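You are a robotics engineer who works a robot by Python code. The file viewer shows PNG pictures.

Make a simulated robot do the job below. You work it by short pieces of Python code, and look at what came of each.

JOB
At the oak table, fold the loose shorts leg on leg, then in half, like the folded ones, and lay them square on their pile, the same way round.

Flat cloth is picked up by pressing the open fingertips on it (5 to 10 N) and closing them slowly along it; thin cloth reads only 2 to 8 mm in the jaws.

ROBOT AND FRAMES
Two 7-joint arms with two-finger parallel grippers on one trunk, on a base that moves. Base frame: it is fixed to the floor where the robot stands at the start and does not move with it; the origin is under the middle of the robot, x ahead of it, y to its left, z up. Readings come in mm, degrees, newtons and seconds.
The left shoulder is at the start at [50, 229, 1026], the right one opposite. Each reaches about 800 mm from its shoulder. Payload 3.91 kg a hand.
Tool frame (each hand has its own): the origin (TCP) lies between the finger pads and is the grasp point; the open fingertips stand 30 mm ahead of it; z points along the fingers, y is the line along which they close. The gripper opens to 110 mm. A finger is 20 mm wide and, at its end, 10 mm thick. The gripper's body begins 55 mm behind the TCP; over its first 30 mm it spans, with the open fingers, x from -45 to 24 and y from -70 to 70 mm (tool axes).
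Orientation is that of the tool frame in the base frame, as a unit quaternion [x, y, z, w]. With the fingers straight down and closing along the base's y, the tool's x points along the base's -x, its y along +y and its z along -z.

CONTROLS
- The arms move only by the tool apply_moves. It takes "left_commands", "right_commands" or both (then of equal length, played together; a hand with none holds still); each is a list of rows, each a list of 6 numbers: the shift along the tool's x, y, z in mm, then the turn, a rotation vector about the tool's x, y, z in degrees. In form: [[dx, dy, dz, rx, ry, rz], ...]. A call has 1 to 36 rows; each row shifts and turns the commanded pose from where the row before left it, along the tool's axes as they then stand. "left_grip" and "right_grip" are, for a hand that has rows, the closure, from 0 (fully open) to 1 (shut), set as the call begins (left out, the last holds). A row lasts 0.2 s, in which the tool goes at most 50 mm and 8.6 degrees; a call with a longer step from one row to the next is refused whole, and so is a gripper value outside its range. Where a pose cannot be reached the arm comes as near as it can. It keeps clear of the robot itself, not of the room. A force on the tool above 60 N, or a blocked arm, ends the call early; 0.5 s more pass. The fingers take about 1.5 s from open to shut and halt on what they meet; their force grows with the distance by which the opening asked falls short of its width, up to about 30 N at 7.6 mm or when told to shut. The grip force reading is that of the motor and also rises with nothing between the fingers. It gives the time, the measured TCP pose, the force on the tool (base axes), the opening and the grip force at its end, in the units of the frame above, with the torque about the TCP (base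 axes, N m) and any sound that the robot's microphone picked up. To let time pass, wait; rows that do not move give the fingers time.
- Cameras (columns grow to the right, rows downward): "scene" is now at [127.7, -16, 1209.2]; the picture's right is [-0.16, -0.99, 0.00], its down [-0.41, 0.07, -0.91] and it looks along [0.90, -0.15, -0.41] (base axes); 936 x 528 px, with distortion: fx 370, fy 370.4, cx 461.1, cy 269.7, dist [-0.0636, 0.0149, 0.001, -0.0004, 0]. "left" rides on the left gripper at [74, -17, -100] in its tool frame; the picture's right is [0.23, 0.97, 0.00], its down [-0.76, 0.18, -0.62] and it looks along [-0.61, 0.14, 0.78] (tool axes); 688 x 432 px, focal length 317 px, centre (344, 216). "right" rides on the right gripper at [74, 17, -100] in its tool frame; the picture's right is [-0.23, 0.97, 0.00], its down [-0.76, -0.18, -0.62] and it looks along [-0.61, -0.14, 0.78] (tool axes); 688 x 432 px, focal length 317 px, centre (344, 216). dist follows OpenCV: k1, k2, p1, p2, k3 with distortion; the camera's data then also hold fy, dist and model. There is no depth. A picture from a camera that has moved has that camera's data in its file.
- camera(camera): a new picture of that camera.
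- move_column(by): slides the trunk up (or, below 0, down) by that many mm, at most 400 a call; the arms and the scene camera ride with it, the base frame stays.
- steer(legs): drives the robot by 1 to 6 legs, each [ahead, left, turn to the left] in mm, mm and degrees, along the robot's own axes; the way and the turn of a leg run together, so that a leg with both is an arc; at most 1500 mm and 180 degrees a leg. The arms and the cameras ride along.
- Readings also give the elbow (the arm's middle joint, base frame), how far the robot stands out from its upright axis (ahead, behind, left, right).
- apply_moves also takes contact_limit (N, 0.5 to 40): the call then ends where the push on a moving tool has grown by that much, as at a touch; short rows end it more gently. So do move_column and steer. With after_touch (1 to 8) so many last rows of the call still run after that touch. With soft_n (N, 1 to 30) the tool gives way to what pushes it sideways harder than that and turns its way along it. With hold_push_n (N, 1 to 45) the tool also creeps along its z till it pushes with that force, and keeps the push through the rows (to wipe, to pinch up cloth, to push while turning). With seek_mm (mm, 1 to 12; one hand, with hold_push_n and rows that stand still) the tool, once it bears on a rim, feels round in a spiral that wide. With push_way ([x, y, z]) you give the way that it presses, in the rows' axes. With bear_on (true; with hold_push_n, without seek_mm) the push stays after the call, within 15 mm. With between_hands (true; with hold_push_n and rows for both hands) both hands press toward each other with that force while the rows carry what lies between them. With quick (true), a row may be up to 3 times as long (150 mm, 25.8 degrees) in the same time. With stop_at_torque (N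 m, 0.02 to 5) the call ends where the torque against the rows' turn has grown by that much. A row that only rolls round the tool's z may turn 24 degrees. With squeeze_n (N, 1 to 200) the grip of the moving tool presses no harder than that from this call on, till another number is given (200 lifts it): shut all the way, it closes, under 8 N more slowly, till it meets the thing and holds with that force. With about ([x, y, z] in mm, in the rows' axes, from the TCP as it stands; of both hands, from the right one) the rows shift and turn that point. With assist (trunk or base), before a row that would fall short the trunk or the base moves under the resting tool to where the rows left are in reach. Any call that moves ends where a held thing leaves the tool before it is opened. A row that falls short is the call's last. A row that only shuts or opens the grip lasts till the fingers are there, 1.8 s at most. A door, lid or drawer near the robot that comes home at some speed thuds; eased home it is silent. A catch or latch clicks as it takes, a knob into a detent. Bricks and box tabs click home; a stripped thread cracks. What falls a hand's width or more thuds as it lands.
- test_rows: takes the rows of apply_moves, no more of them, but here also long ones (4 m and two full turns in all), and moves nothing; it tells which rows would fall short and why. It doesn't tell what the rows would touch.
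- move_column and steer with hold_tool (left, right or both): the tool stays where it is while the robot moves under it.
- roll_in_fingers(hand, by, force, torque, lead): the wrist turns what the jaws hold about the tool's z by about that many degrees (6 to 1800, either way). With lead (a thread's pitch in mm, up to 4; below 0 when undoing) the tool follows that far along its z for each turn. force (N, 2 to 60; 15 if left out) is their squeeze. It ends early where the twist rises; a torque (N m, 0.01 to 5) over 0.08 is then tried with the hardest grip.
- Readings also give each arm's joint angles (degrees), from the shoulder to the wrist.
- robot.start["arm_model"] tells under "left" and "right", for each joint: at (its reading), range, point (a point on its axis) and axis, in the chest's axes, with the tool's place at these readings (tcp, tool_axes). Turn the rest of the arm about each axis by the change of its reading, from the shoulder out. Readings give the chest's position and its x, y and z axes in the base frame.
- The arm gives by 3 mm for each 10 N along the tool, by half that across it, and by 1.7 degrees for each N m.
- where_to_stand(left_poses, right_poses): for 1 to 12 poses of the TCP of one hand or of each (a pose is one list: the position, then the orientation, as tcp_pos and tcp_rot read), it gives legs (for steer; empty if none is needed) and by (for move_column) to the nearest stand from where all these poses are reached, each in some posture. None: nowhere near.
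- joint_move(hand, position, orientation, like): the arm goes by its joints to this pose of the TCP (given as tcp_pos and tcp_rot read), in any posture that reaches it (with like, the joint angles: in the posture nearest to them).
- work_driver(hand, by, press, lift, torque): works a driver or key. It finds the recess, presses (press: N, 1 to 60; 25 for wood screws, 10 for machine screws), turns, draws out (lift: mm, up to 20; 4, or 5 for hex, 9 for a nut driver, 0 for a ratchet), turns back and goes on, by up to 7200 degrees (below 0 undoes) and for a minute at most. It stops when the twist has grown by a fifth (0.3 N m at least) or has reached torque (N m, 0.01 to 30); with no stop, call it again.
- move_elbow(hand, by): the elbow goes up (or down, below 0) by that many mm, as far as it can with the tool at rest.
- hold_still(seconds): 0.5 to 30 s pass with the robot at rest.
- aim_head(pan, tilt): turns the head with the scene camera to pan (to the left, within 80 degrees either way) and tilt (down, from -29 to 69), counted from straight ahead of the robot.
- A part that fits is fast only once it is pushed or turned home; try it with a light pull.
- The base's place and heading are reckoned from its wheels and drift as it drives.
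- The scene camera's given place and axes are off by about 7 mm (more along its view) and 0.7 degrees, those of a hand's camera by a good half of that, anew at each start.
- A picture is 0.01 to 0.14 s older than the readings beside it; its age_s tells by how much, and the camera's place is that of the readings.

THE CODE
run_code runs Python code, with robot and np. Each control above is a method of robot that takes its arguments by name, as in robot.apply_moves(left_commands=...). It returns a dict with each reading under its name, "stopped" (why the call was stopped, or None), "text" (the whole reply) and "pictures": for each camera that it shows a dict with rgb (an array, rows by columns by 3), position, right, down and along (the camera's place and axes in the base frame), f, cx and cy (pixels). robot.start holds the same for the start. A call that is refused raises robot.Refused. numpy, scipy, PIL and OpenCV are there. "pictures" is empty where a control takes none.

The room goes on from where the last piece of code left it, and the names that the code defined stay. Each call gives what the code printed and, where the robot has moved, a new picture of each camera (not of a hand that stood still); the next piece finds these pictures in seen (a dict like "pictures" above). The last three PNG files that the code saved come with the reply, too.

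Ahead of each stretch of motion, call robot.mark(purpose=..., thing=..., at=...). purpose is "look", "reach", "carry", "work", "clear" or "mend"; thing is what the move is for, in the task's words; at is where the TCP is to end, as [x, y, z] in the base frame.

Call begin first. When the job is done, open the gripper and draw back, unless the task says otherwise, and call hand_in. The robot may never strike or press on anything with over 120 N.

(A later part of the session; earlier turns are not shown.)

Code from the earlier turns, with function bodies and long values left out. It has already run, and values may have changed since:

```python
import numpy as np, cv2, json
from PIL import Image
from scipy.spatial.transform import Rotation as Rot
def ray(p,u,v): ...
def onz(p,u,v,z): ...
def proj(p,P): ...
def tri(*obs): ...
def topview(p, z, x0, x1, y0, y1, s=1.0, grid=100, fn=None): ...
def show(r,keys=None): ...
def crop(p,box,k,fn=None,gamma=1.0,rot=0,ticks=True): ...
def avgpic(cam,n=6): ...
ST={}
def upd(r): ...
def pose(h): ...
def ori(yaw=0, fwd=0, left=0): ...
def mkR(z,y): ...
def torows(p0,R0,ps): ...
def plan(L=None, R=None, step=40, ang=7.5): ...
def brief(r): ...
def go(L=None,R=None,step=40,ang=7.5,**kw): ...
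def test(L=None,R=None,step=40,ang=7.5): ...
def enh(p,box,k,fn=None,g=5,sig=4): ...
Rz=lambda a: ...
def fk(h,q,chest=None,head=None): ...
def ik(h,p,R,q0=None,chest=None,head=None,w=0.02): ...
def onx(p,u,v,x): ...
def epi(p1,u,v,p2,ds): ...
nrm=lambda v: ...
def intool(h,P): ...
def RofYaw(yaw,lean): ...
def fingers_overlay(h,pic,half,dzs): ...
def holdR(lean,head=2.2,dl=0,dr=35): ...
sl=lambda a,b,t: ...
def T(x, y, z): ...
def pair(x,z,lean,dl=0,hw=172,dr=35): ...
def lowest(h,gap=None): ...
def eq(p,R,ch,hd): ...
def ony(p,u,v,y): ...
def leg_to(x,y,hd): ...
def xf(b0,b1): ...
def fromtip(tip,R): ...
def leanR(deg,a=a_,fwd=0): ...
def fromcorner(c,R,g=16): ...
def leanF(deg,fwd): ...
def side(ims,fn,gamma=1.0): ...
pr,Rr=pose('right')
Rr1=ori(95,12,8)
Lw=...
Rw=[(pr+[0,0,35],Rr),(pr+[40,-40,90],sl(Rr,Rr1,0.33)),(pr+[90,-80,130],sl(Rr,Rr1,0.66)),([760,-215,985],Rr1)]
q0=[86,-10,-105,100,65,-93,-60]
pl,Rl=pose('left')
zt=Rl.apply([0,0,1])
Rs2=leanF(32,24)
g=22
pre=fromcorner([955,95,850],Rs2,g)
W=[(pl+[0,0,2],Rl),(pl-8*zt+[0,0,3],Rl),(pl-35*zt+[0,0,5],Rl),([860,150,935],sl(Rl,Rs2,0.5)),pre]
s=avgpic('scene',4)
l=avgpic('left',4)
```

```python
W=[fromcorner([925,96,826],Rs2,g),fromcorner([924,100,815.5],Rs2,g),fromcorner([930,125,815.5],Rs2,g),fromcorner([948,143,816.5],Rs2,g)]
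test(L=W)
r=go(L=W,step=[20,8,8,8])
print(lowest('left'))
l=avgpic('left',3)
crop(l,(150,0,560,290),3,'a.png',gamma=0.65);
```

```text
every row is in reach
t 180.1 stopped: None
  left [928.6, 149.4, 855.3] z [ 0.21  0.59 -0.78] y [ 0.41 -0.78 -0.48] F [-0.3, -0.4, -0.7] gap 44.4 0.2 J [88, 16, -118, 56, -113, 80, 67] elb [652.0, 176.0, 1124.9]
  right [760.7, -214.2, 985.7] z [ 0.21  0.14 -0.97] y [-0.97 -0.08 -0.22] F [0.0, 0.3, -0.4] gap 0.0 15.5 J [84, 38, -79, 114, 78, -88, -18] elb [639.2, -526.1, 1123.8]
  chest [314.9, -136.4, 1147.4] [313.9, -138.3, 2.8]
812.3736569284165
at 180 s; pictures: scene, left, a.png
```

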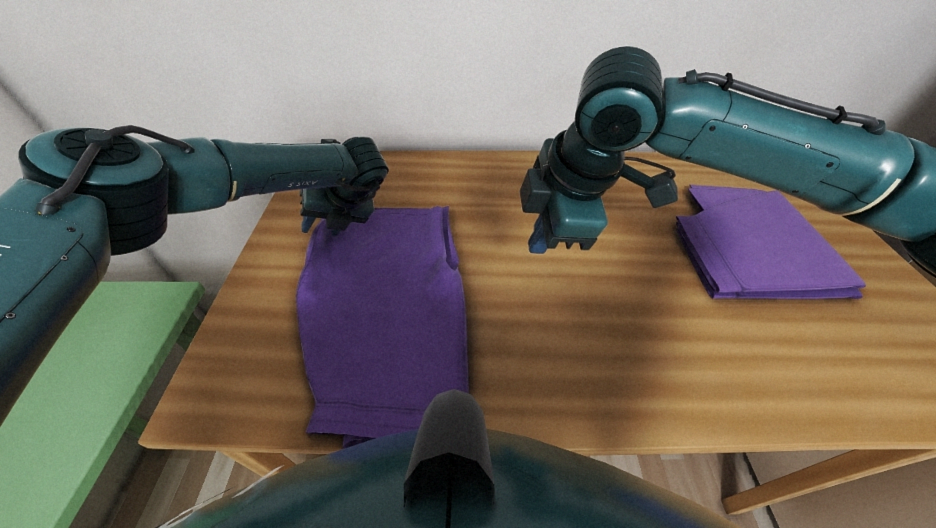

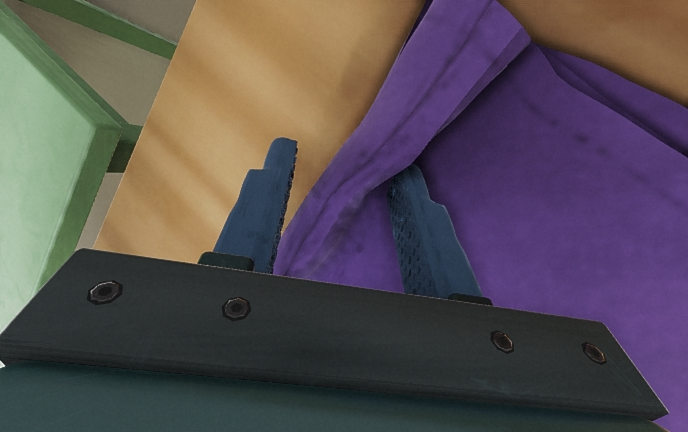

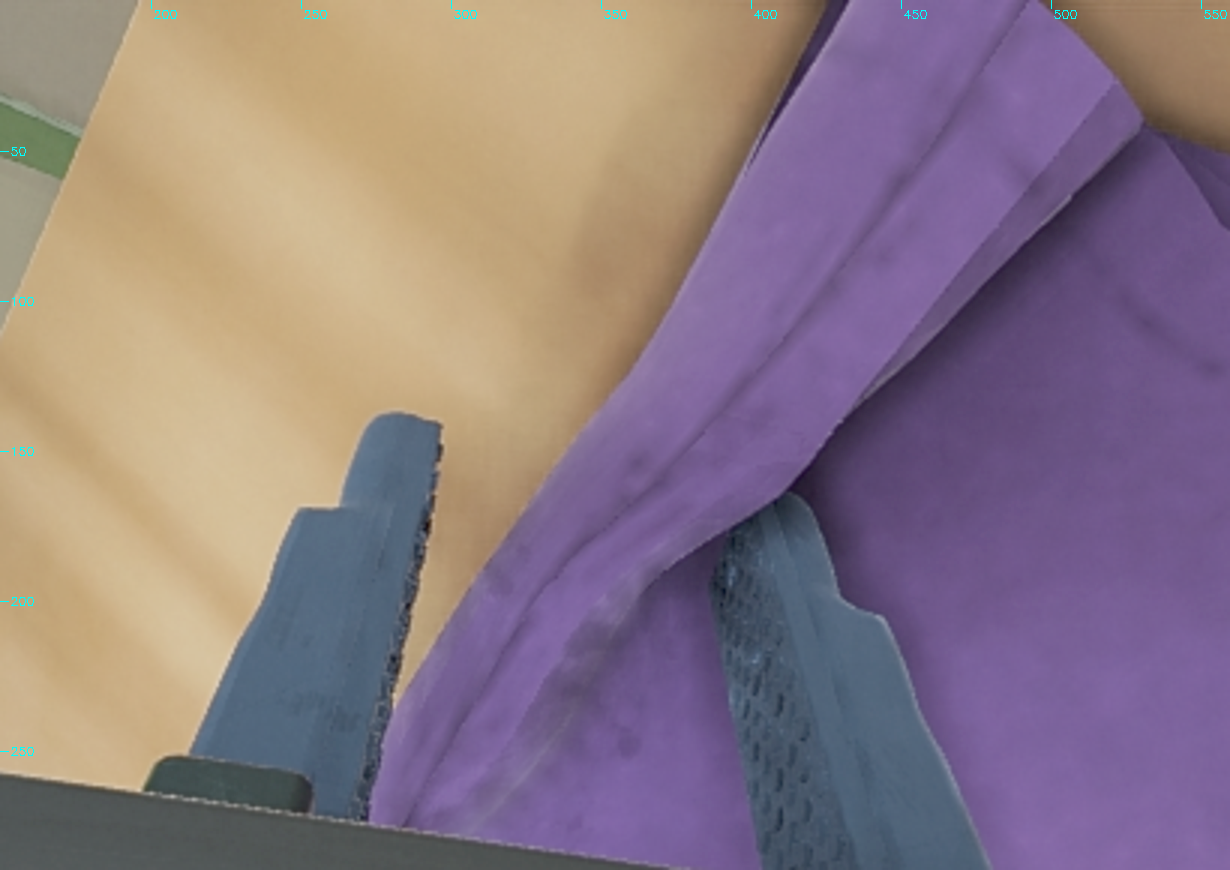

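```python
p,R=pose('left');d=R.inv().apply([2,-3,-2.2]).tolist()
r=upd(robot.apply_moves(left_commands=[d+[0,0,0]]*3+[[0]*6]*2,left_grip=1.0));brief(r)
l=avgpic('left',3)
crop(l,(150,0,560,290),3,'a.png',gamma=0.65);
```

```text
t 181.2 stopped: None
  left [934.2, 140.0, 848.6] z [ 0.21  0.59 -0.78] y [ 0.41 -0.77 -0.48] F [-0.6, -0.2, -0.2] gap 2.4 30.2 J [86, 13, -118, 52, -113, 79, 66] elb [655.1, 163.1, 1116.9]
  right [760.6, -214.1, 985.7] z [ 0.21  0.14 -0.97] y [-0.97 -0.08 -0.22] F [-0.1, 0.4, -0.5] gap 0.0 15.6 J [84, 38, -79, 114, 78, -88, -18] elb [639.2, -526.1, 1123.8]
  chest [314.8, -136.3, 1147.4] [313.9, -138.2, 2.8]
at 181 s; pictures: scene, left, a.png
```

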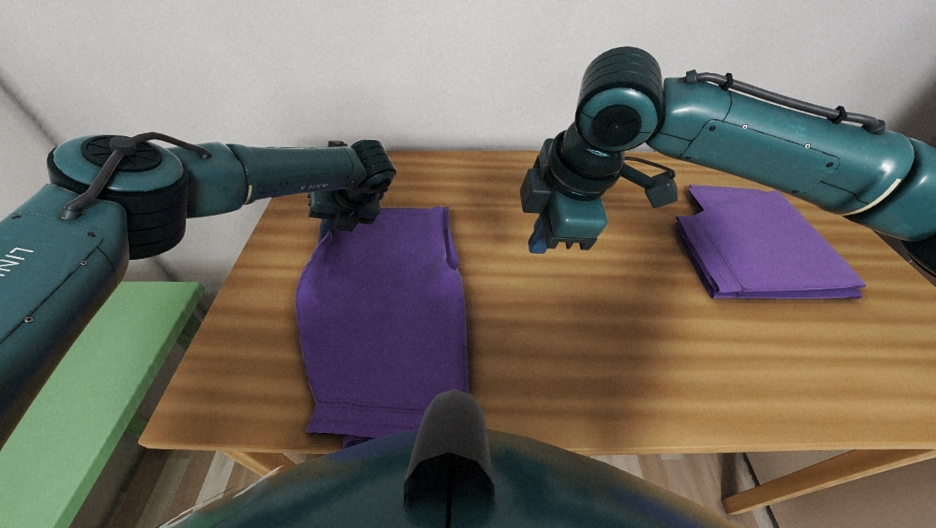

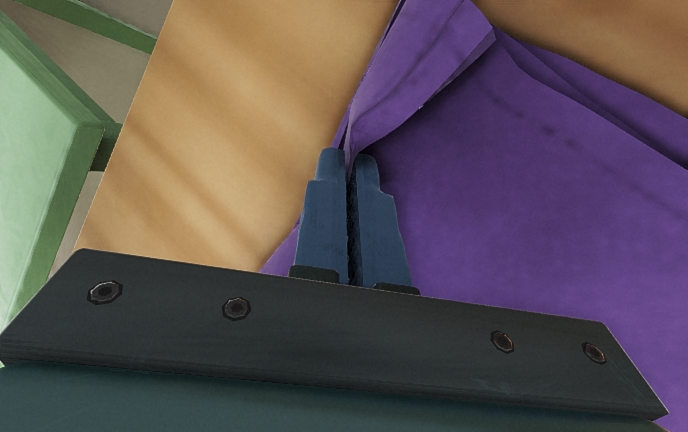

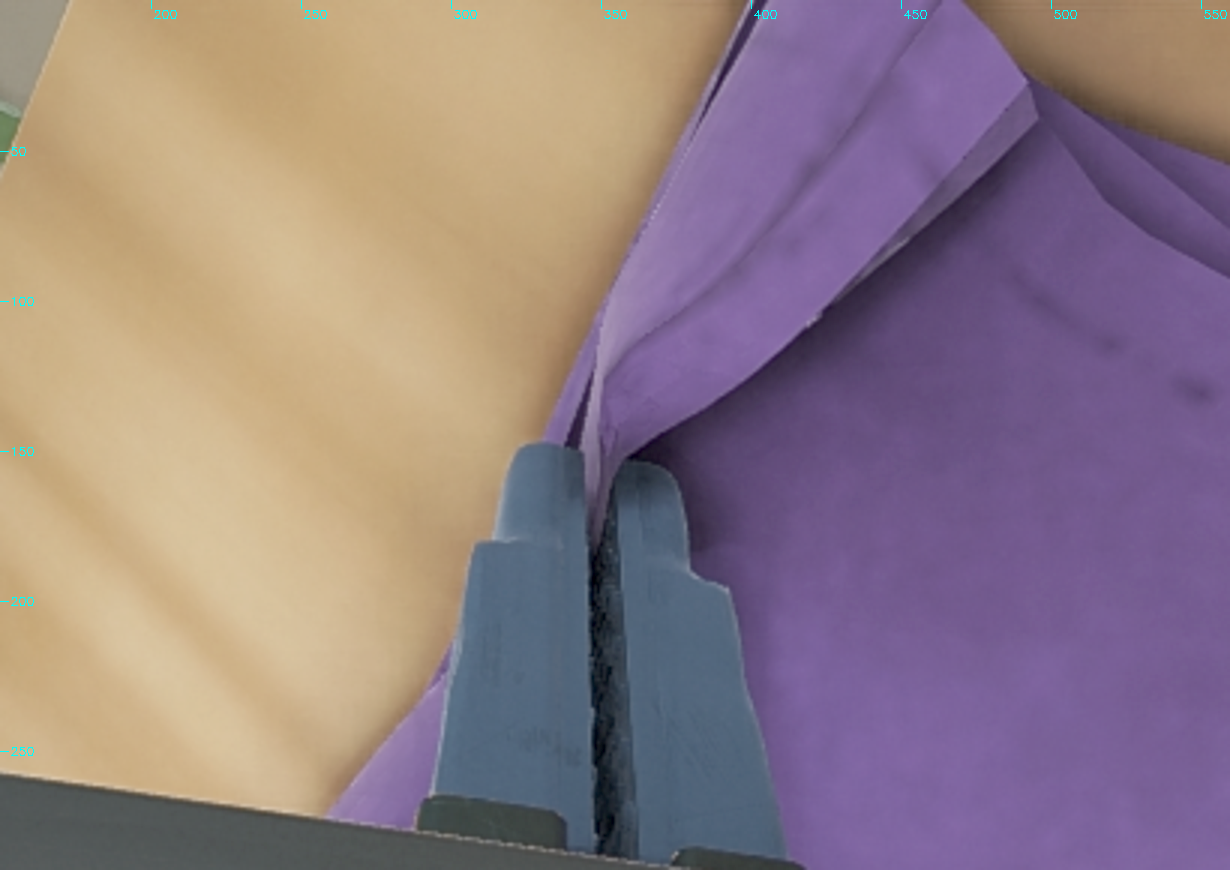

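```python
sW=avgpic('scene',4)
pl,Rl=pose('left');pr,Rr=pose('right')
Rw_=mkR([0.2,0.06,-0.98],[0,-1,0])
Lw=[fromtip([941,160,848],leanF(12,27)),fromtip([942,158,872],leanF(-15,30))]
Rw=[([680,-70,945],sl(Rr,Rw_,0.6)),fromtip([590,56,860],Rw_)]
test(L=Lw,R=Rw+[])
robot.mark(purpose='mend',thing='top half of the loose shorts',at=Rw[-1][0].round().tolist())
r=go(L=Lw,R=Rw,step=32,ang=7.5,right_grip=0.62)
s=avgpic('scene',4);l=avgpic('left',3);rr=avgpic('right',4)
side([topview(rr,812,530,700,-60,160,4,grid=20),topview(sW,812,530,700,-60,160,4,grid=20)],'a.png',0.65)
```

```text
every row is in reach
t 184.3 stopped: None
  left [926.7, 162.7, 897.6] z [ 0.53 -0.14 -0.84] y [ 0.11 -0.97  0.22] F [-0.7, 0.1, -0.7] gap 2.4 30.2 J [88, 47, -104, 81, -102, 43, 48] elb [567.0, 320.0, 1135.1]
  right [584.5, 55.1, 890.3] z [ 0.2   0.06 -0.98] y [ 0.01 -1.   -0.06] F [-0.3, 0.3, -0.6] gap 42.0 0.0 J [81, -18, -98, 94, 70, -87, -64] elb [656.0, -236.3, 1102.0]
  chest [315.0, -136.5, 1147.4] [313.9, -138.3, 2.8]
at 185 s; pictures: scene, right, left, a.png
```

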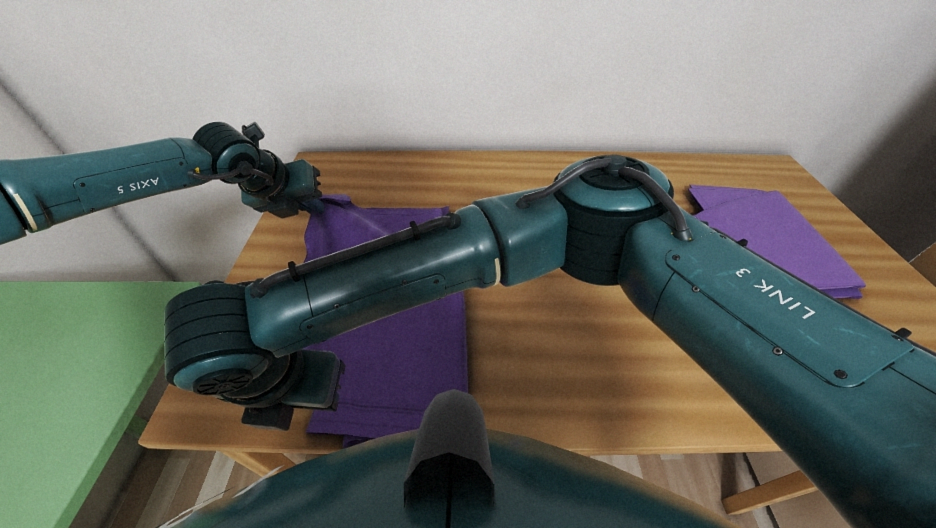

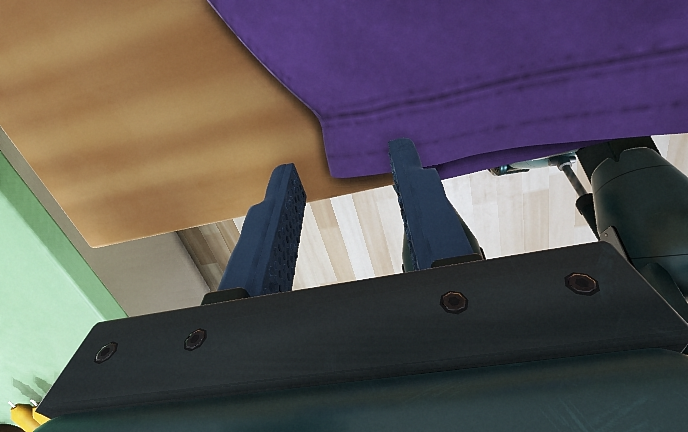

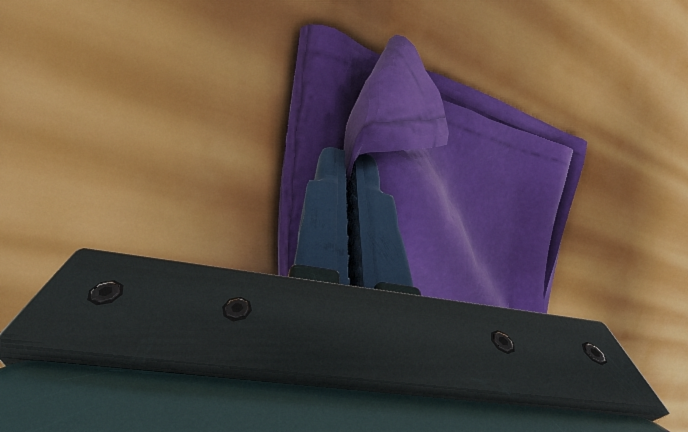

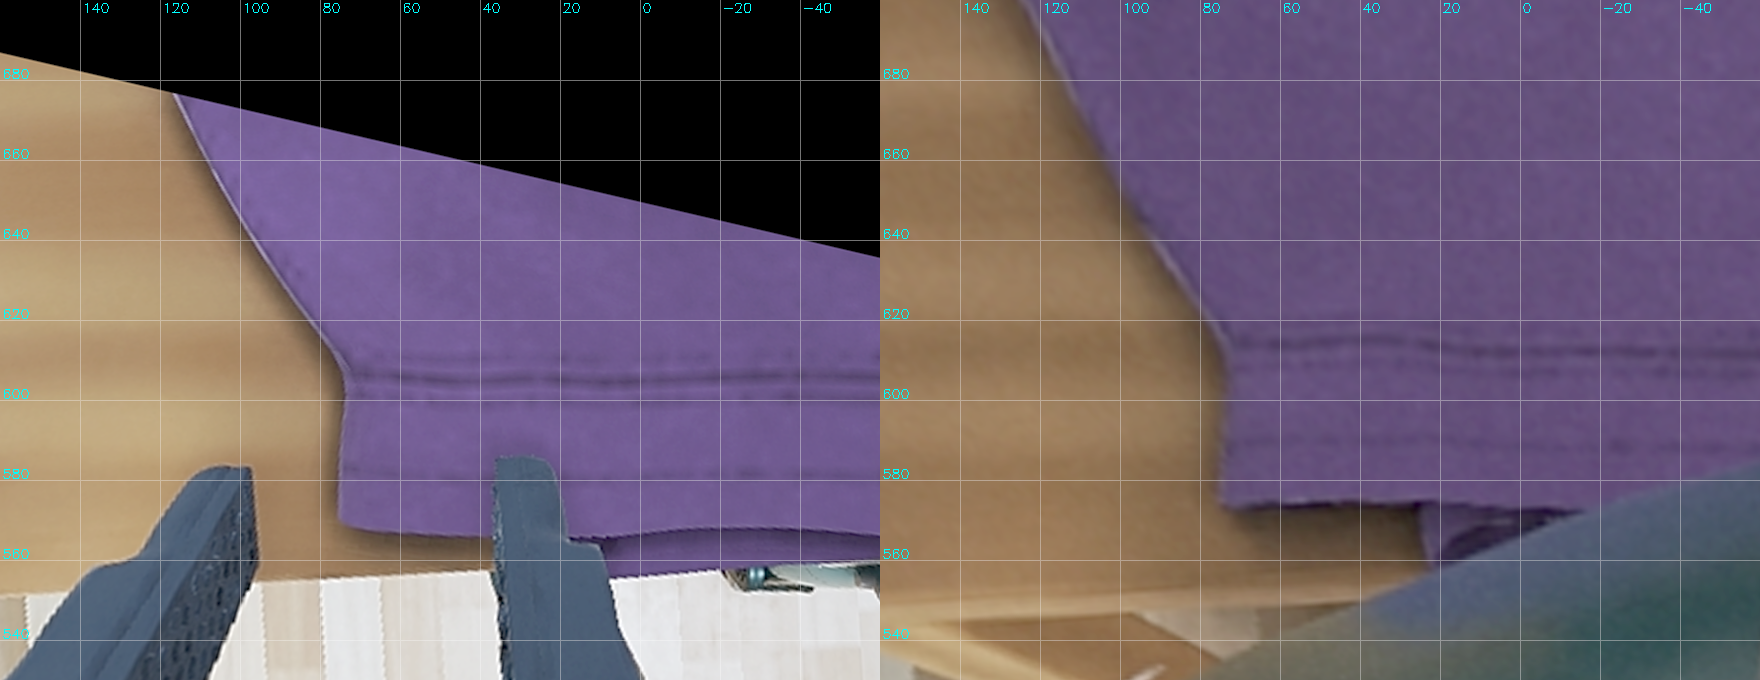

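```python
Rw2=mkR([0.18,0.0,-0.98],[0,-1,0.0]);Rw2=Rot.from_rotvec([np.radians(-1.5),0,0])*Rw2
print(Rw2.as_matrix().round(3))
test(R=[fromtip([586,61,815],Rw2),fromtip([586,61,797],Rw2)])
r=go(R=[fromtip([586,61,812],Rw2)],step=20)
r=go(R=[fromtip([586,61,794],Rw2)],step=4,contact_limit=4)
print(lowest('right'))
p,R=pose('right');d=R.inv().apply([0,-4,0]).tolist();pw=R.inv().apply([0,0,-1]).tolist()
r=upd(robot.apply_moves(right_commands=[d+[0,0,0]]*3+[[0]*6]*3,right_grip=1.0,hold_push_n=5,push_way=pw));brief(r)
```

```text
[[ 0.984  0.     0.181]
 [ 0.005 -1.    -0.026]
 [ 0.181  0.026 -0.983]]
every row is in reach
t 185.8 stopped: None
  left [927.2, 162.2, 897.6] z [ 0.53 -0.13 -0.84] y [ 0.1  -0.97  0.22] F [-0.8, 0.1, -0.8] gap 2.4 29.5 J [88, 47, -104, 81, -102, 44, 48] elb [568.1, 319.0, 1135.1]
  right [580.2, 60.8, 840.9] z [ 0.18 -0.02 -0.98] y [ 0.   -1.    0.02] F [-0.1, 0.4, -0.3] gap 42.0 0.0 J [78, -22, -104, 85, 70, -86, -66] elb [641.1, -215.0, 1082.2]
  chest [314.9, -136.4, 1147.3] [313.9, -138.3, 2.8]
t 187.2 stopped: stopped in row 4 (right hand): the force on the tool changed by as much as was asked; the commanded pose now lies on the row's line, as far along as the tool got
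  left [927.0, 162.2, 897.5] z [ 0.53 -0.13 -0.84] y [ 0.1  -0.97  0.22] F [-0.7, 0.1, -1.1] gap 2.4 30.3 J [88, 47, -104, 81, -102, 44, 48] elb [568.1, 319.0, 1135.1]
  right [579.9, 62.1, 833.9] z [ 0.18 -0.03 -0.98] y [-0.   -1.    0.03] F [0.2, 0.4, 1.9] gap 42.0 0.1 J [77, -23, -104, 84, 70, -86, -67] elb [638.9, -211.1, 1078.0]
  chest [314.7, -136.5, 1147.3] [313.9, -138.3, 2.8]
801.5564674742054
t 188.6 stopped: None
  left [927.0, 162.4, 897.4] z [ 0.53 -0.13 -0.84] y [ 0.1  -0.97  0.22] F [-0.6, 0.3, -1.1] gap 2.4 30.5 J [88, 47, -104, 81, -102, 44, 48] elb [568.1, 319.0, 1135.1]
  right [581.2, 50.3, 835.9] z [ 0.18 -0.03 -0.98] y [-0.   -1.    0.03] F [1.0, 1.4, 4.7] gap 4.5 30.1 J [77, -20, -104, 88, 69, -86, -66] elb [644.9, -223.0, 1079.8]
  chest [314.8, -136.4, 1147.3] [313.9, -138.2, 2.8]
at 189 s; pictures: scene, right
```

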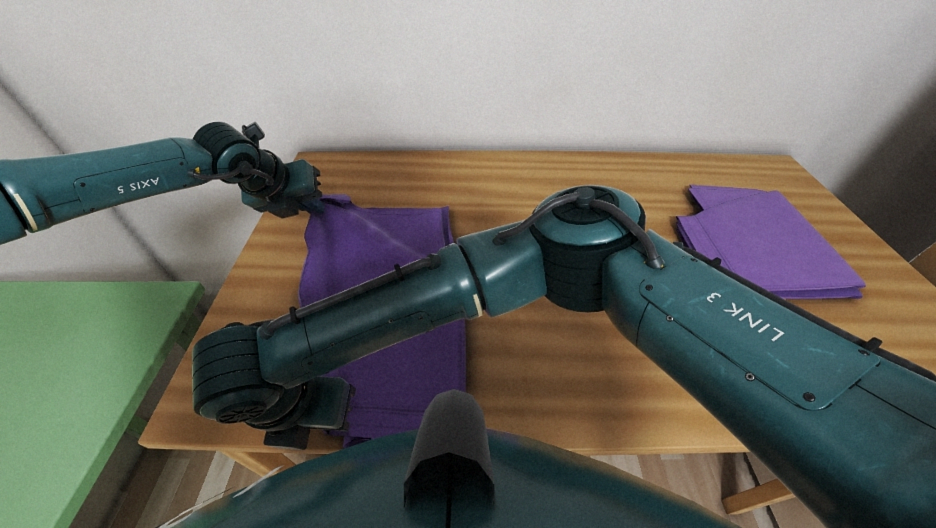

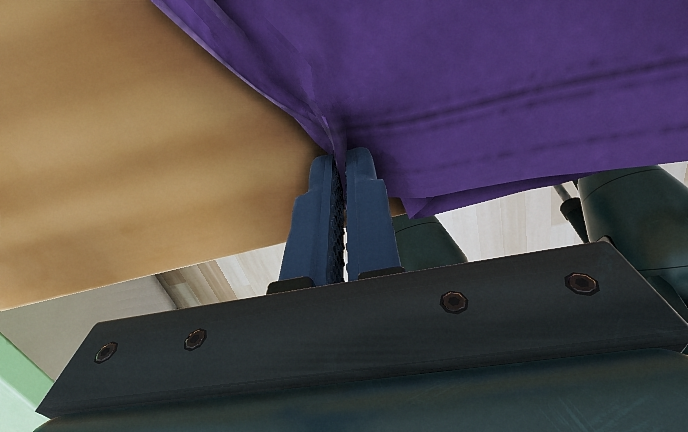

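```python
print('bottom waist corner',onz(seen['right'],410,218,805).round(),onz(seen['right'],410,218,815).round())
Rv=mkR([0.2,0.1,-0.97],[0.05,-1,0]);Re_=mkR([0.3,-0.22,-0.93],[0.08,-1,0])
Rw=[fromtip([587,40,835],Rw2),fromtip([590,-20,915],Rv),fromtip([596,-110,955],Rv),fromtip([600,-175,950],Rv),
    fromtip([594,-110,895],Rv),fromtip([586,-50,852],sl(Rv,Re_,0.6)),fromtip([580,-20,824],Re_)]
Lw=[fromtip([941,150,895],leanF(-15,30)),fromtip([945,75,985],leanF(-10,32)),fromtip([955,-30,1045],leanF(-5,36)),fromtip([960,-105,1050],leanF(0,38)),
    fromtip([950,0,972],leanF(-15,34)),fromtip([940,105,895],leanF(-35,28)),fromtip([932,156,842],leanF(-50,22))]
print([round(float(np.linalg.norm((a[0]+a[1].apply([0,0,30]))-(b[0]+b[1].apply([0,0,30]))))) for a,b in zip(Lw,Rw)])
test(L=Lw,R=Rw)
print(len(plan(Lw,Rw,26)['left_commands']))
```

```text
bottom waist corner [552.  23. 805.] [558.  24. 815.]
[376, 374, 379, 380, 380, 389, 394]
every row is in reach
32
at 189 s; pictures: scene
```

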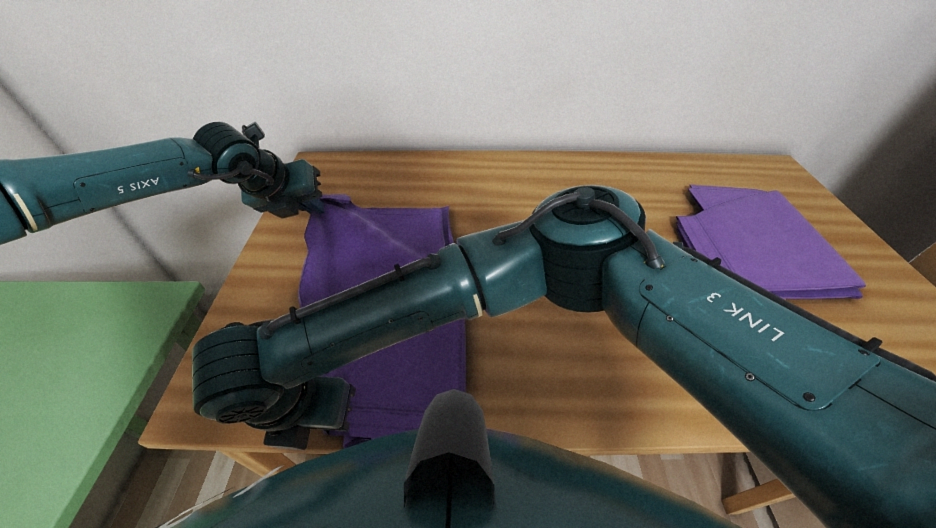

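```python
robot.mark(purpose='mend',thing='top half of the loose shorts',at=Lw[3][0].round().tolist())
r=go(L=Lw[:4],R=Rw[:4],step=26)
s=avgpic('scene',4);l=avgpic('left',3);rr=avgpic('right',3)
side([topview(s,808,520,1100,-250,250,1.2,grid=50),topview(l,808,520,1100,-250,250,1.2,grid=50),topview(rr,805,520,1100,-250,250,1.2,grid=50)],'a.png',0.65)
```

```text
t 192.3 stopped: None
  left [942.2, -109.0, 1074.1] z [ 0.6   0.15 -0.79] y [ 0.24 -0.97  0.  ] F [-1.1, 0.4, -1.3] gap 2.4 30.1 J [106, 3, -101, 66, -108, 77, 77] elb [652.9, 105.9, 1228.9]
  right [593.2, -178.3, 977.9] z [ 0.2   0.1  -0.98] y [ 0.07 -0.99 -0.08] F [0.1, 0.9, -0.5] gap 4.2 30.0 J [89, 28, -85, 140, 80, -93, -69] elb [665.0, -475.9, 1144.9]
  chest [314.7, -136.1, 1146.8] [313.9, -138.3, 2.8]
at 193 s; pictures: scene, right, left, a.png
```

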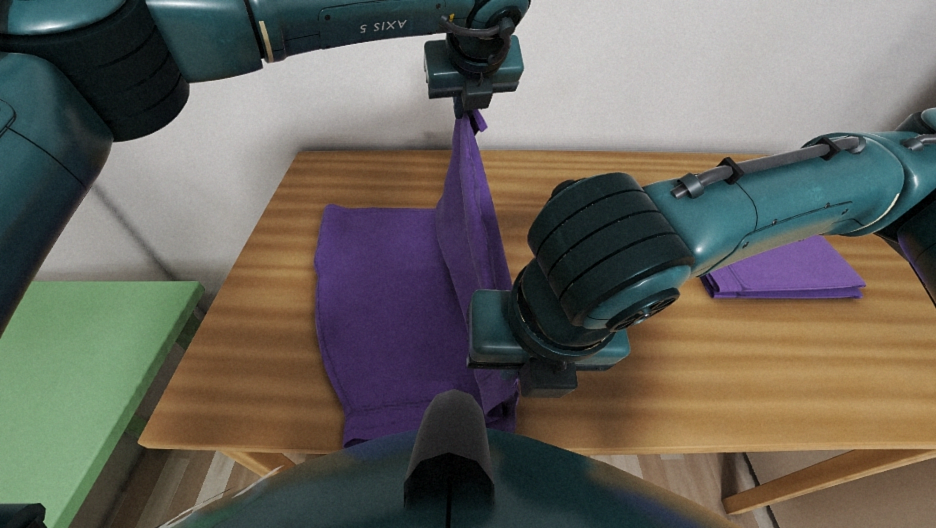

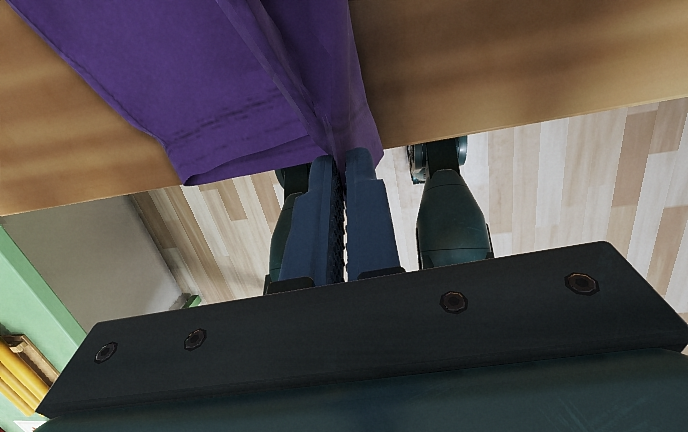

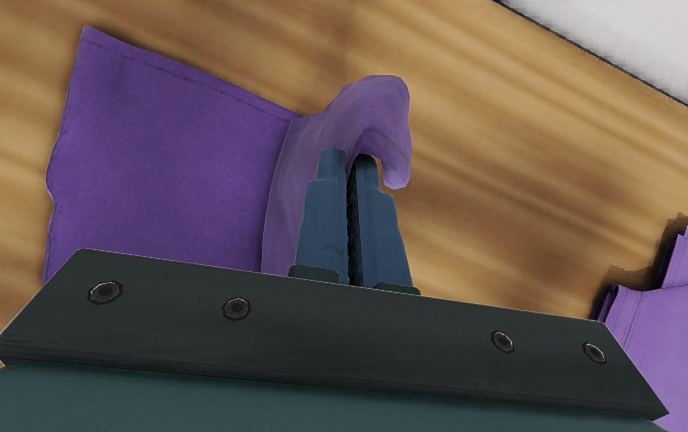

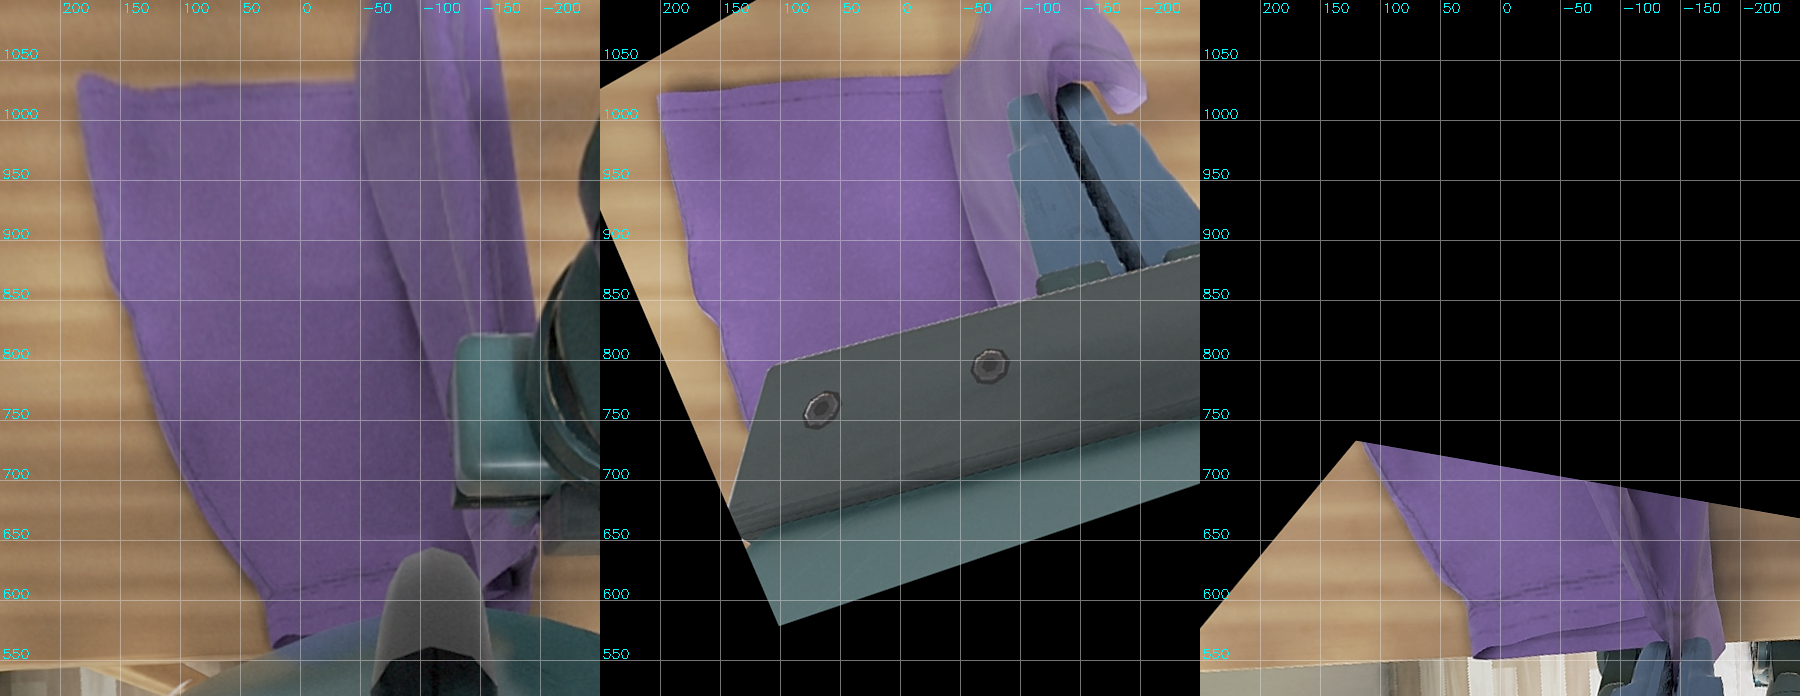

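```python
Rw=[fromtip([594,-115,895],Rv),fromtip([586,-55,866],sl(Rv,Re_,0.6)),fromtip([580,-24,842],Re_),fromtip([579,-15,820],Re_)]
Lw=[fromtip([950,0,975],leanF(-20,34)),fromtip([940,100,912],leanF(-40,26)),fromtip([933,148,872],leanF(-52,20)),fromtip([932,160,836],leanF(-54,20))]
test(L=Lw,R=Rw)
robot.mark(purpose='work',thing='loose shorts, leg on leg',at=Lw[3][0].round().tolist())
r=go(L=Lw,R=Rw,step=[26,24,18,12])
s=avgpic('scene',4);l=avgpic('left',3);rr=avgpic('right',3)
side([topview(s,812,520,1100,-250,250,1.2,grid=50),topview(l,812,520,1100,-250,250,1.2,grid=50),topview(rr,808,520,1100,-250,250,1.2,grid=50)],'a.png',0.65)
```

```text
every row is in reach
t 198.1 stopped: None
  left [920.8, 180.8, 852.4] z [ 0.39 -0.74 -0.55] y [-0.13 -0.64  0.76] F [-2.0, -0.5, -0.5] gap 2.4 30.1 J [61, 43, -71, 47, -46, 59, -22] elb [557.0, 302.0, 1036.9]
  right [569.9, -7.2, 848.2] z [ 0.3  -0.21 -0.93] y [ 0.01 -0.97  0.22] F [0.9, 1.1, -0.2] gap 4.2 29.8 J [78, -19, -106, 96, 69, -99, -61] elb [648.8, -228.8, 1084.1]
  chest [314.7, -136.5, 1147.0] [313.9, -138.3, 2.8]
at 198 s; pictures: scene, right, left, a.png
```

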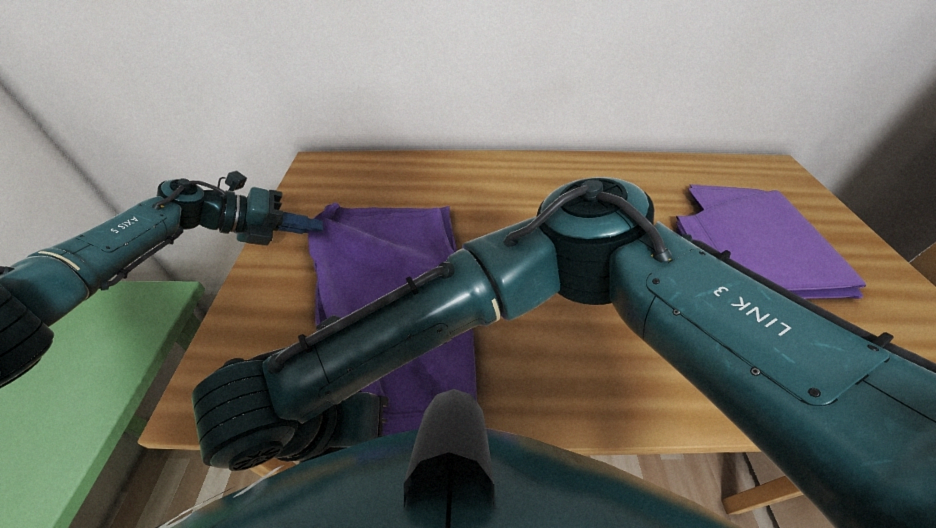

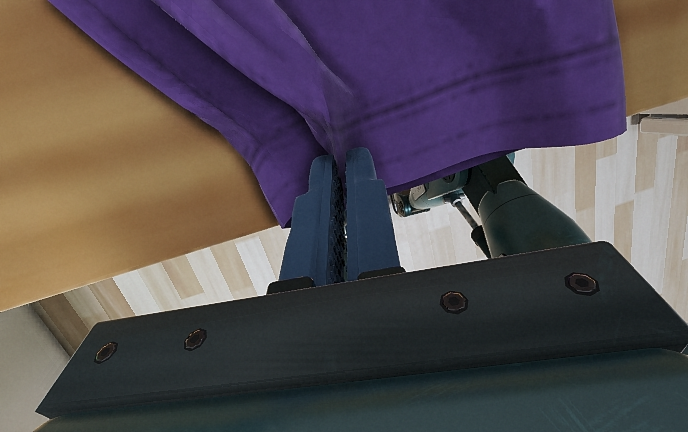

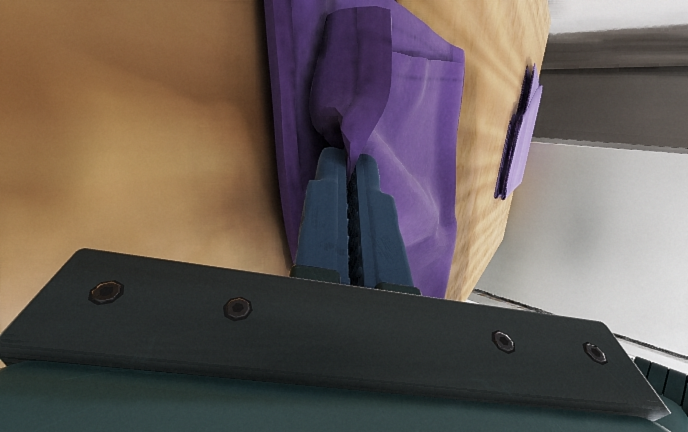

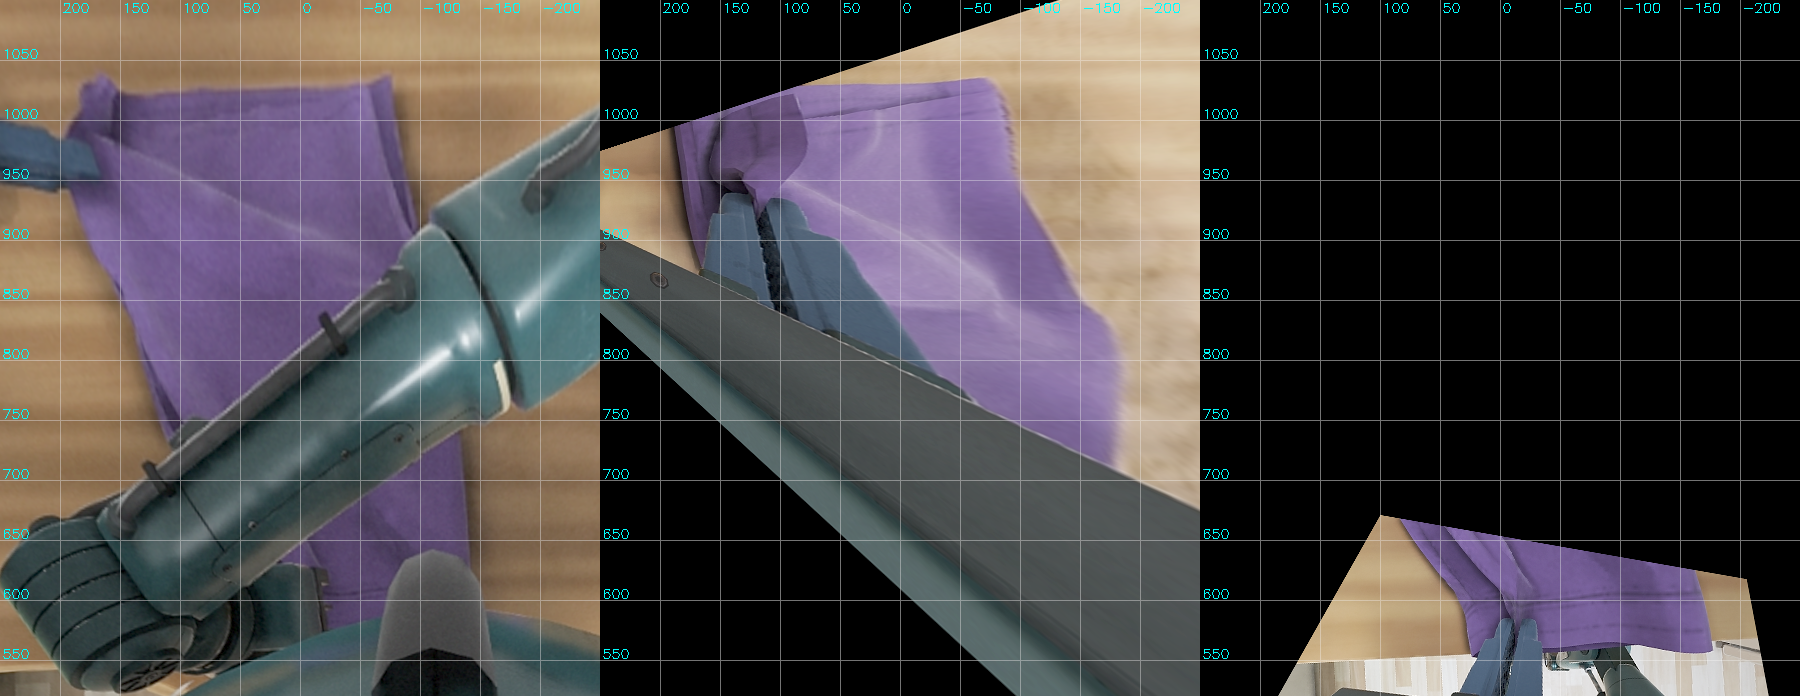

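```python
pr,Rr=pose('right')
Rr1=ori(96,10,5)
Rw=[(pr+[0,0,1],Rr),(pr+[0,2,4],Rr),(pr+[-3,6,40],Rr),(pr+[70,-80,110],sl(Rr,Rr1,0.45)),([770,-200,965],Rr1)]
test(R=Rw)
robot.mark(purpose='clear',thing='loose shorts',at=[770,-200,965])
r=go(R=Rw,step=[10,10,18,35,35],ang=8,right_grip=0.7)
s=avgpic('scene',5);l=avgpic('left',3);rr=avgpic('right',3)
side([topview(s,815,520,1100,-250,250,1.7,grid=50),crop(s,(280,180,500,460),3.5)],'a.png',0.65)
crop(l,(230,0,500,250),4,'b.png',gamma=0.6);
```

```text
every row is in reach
t 203.1 stopped: None
  left [920.6, 181.3, 852.4] z [ 0.39 -0.74 -0.55] y [-0.13 -0.64  0.76] F [-0.5, 0.1, -1.0] gap 2.4 29.9 J [61, 42, -70, 47, -45, 59, -22] elb [558.2, 301.0, 1040.0]
  right [769.8, -200.5, 967.1] z [ 0.17  0.08 -0.98] y [-0.98 -0.09 -0.18] F [-0.4, 0.5, -0.4] gap 33.2 0.0 J [86, 34, -85, 108, 79, -87, -19] elb [652.2, -503.8, 1134.0]
  chest [314.7, -136.4, 1150.9] [313.9, -138.2, 2.8]
at 203 s; pictures: scene, right, a.png, b.png
```

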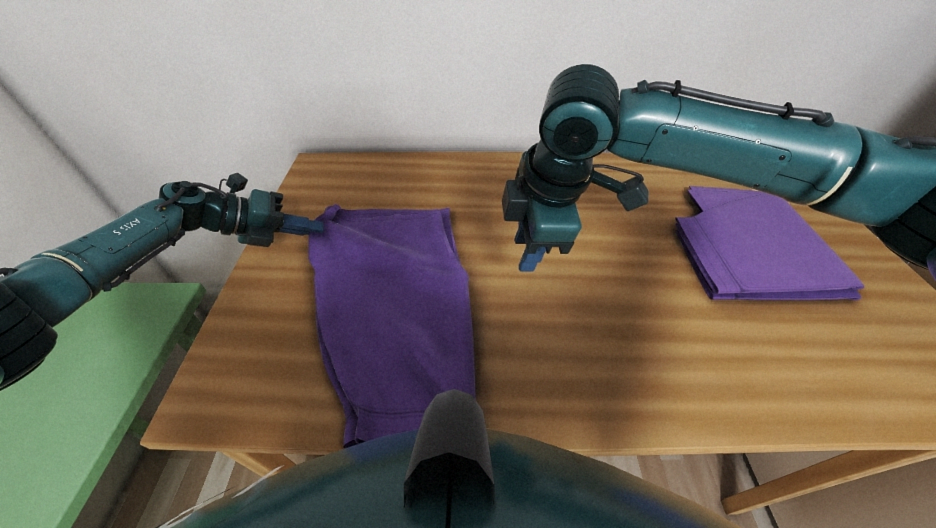

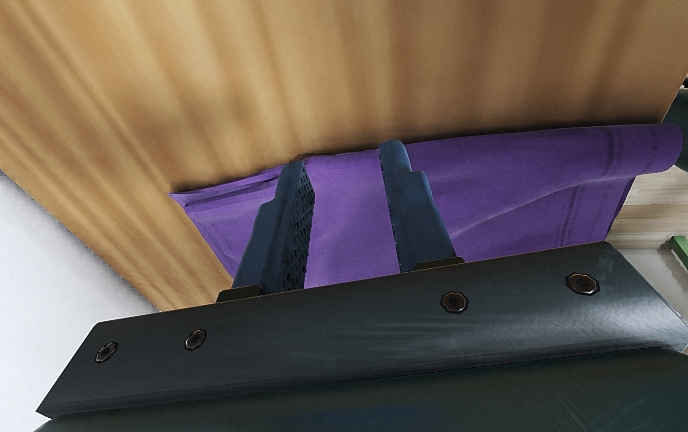

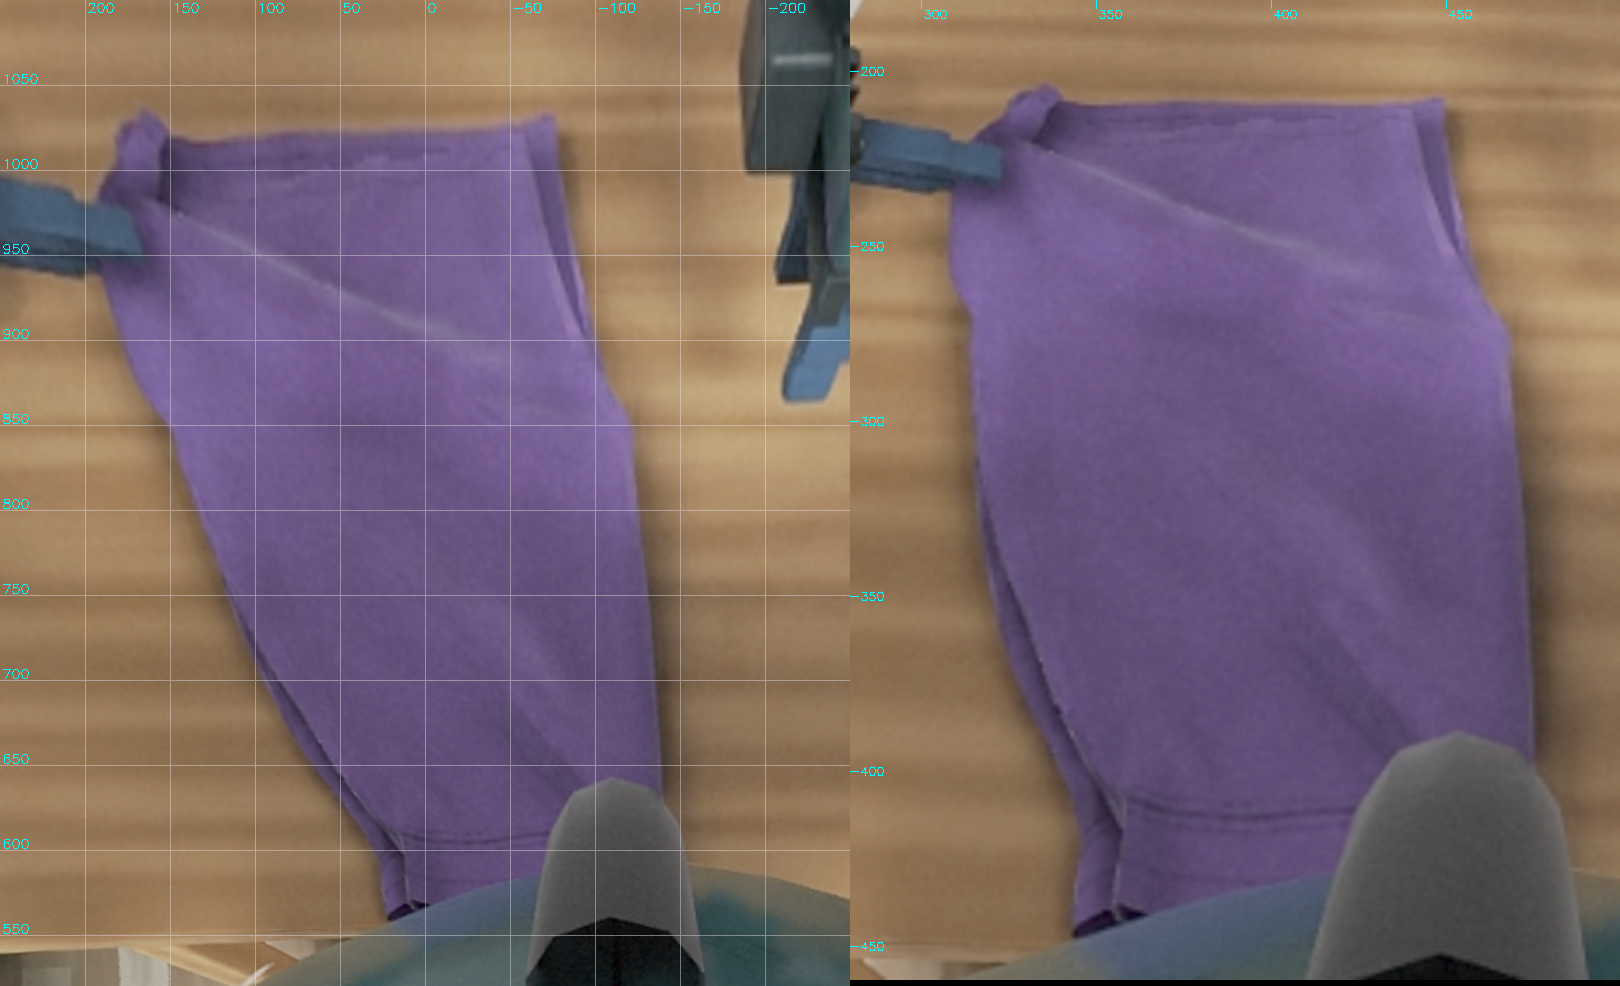

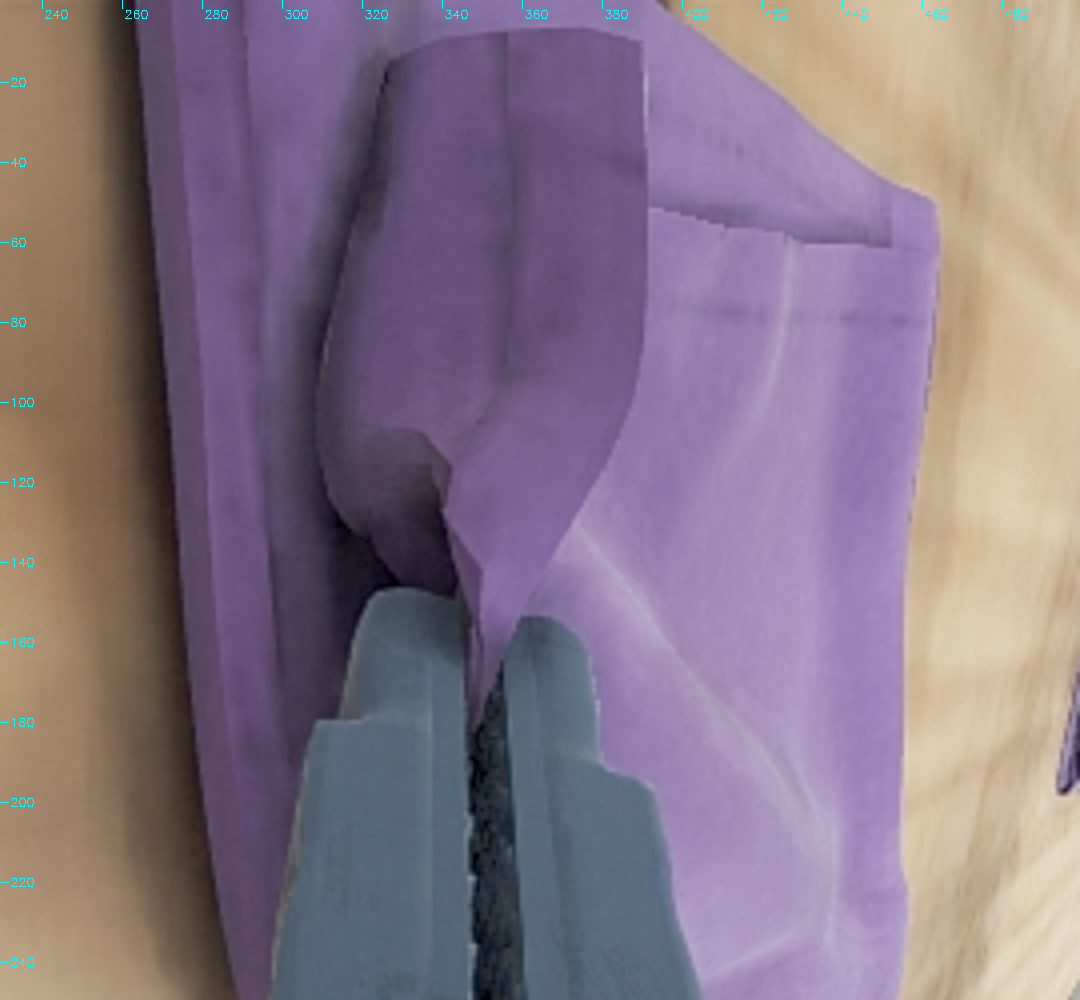

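```python
import inspect
ps=avgpic('scene',4); pl=avgpic('left',4); pr=avgpic('right',4)
print(pose('left'),pose('right'))
```

```text
(array([920.6, 181.3, 852.4]), Rotation.from_matrix(array([[ 0.91022383, -0.12923176,  0.3934358 ],
                            [ 0.22780073, -0.63714898, -0.736307  ],
                            [ 0.34583147,  0.75982914, -0.5505091 ]]))) (array([ 769.8, -200.5,  967.1]), Rotation.from_matrix(array([[ 0.10783252, -0.97919572,  0.17189498],
                            [-0.99200881, -0.09458553,  0.08349905],
                            [-0.06550313, -0.17952525, -0.98157018]])))
at 203 s; pictures: none, as the robot has not moved
```

```python
Image.fromarray(ps['rgb']).save('s.png')
side([pl['rgb'],pr['rgb']],'h.png',0.8)
topview(ps,812,520,1120,-260,300,1.6,100,'t.png');
```

```text
at 203 s; pictures: s.png, h.png, t.png
```

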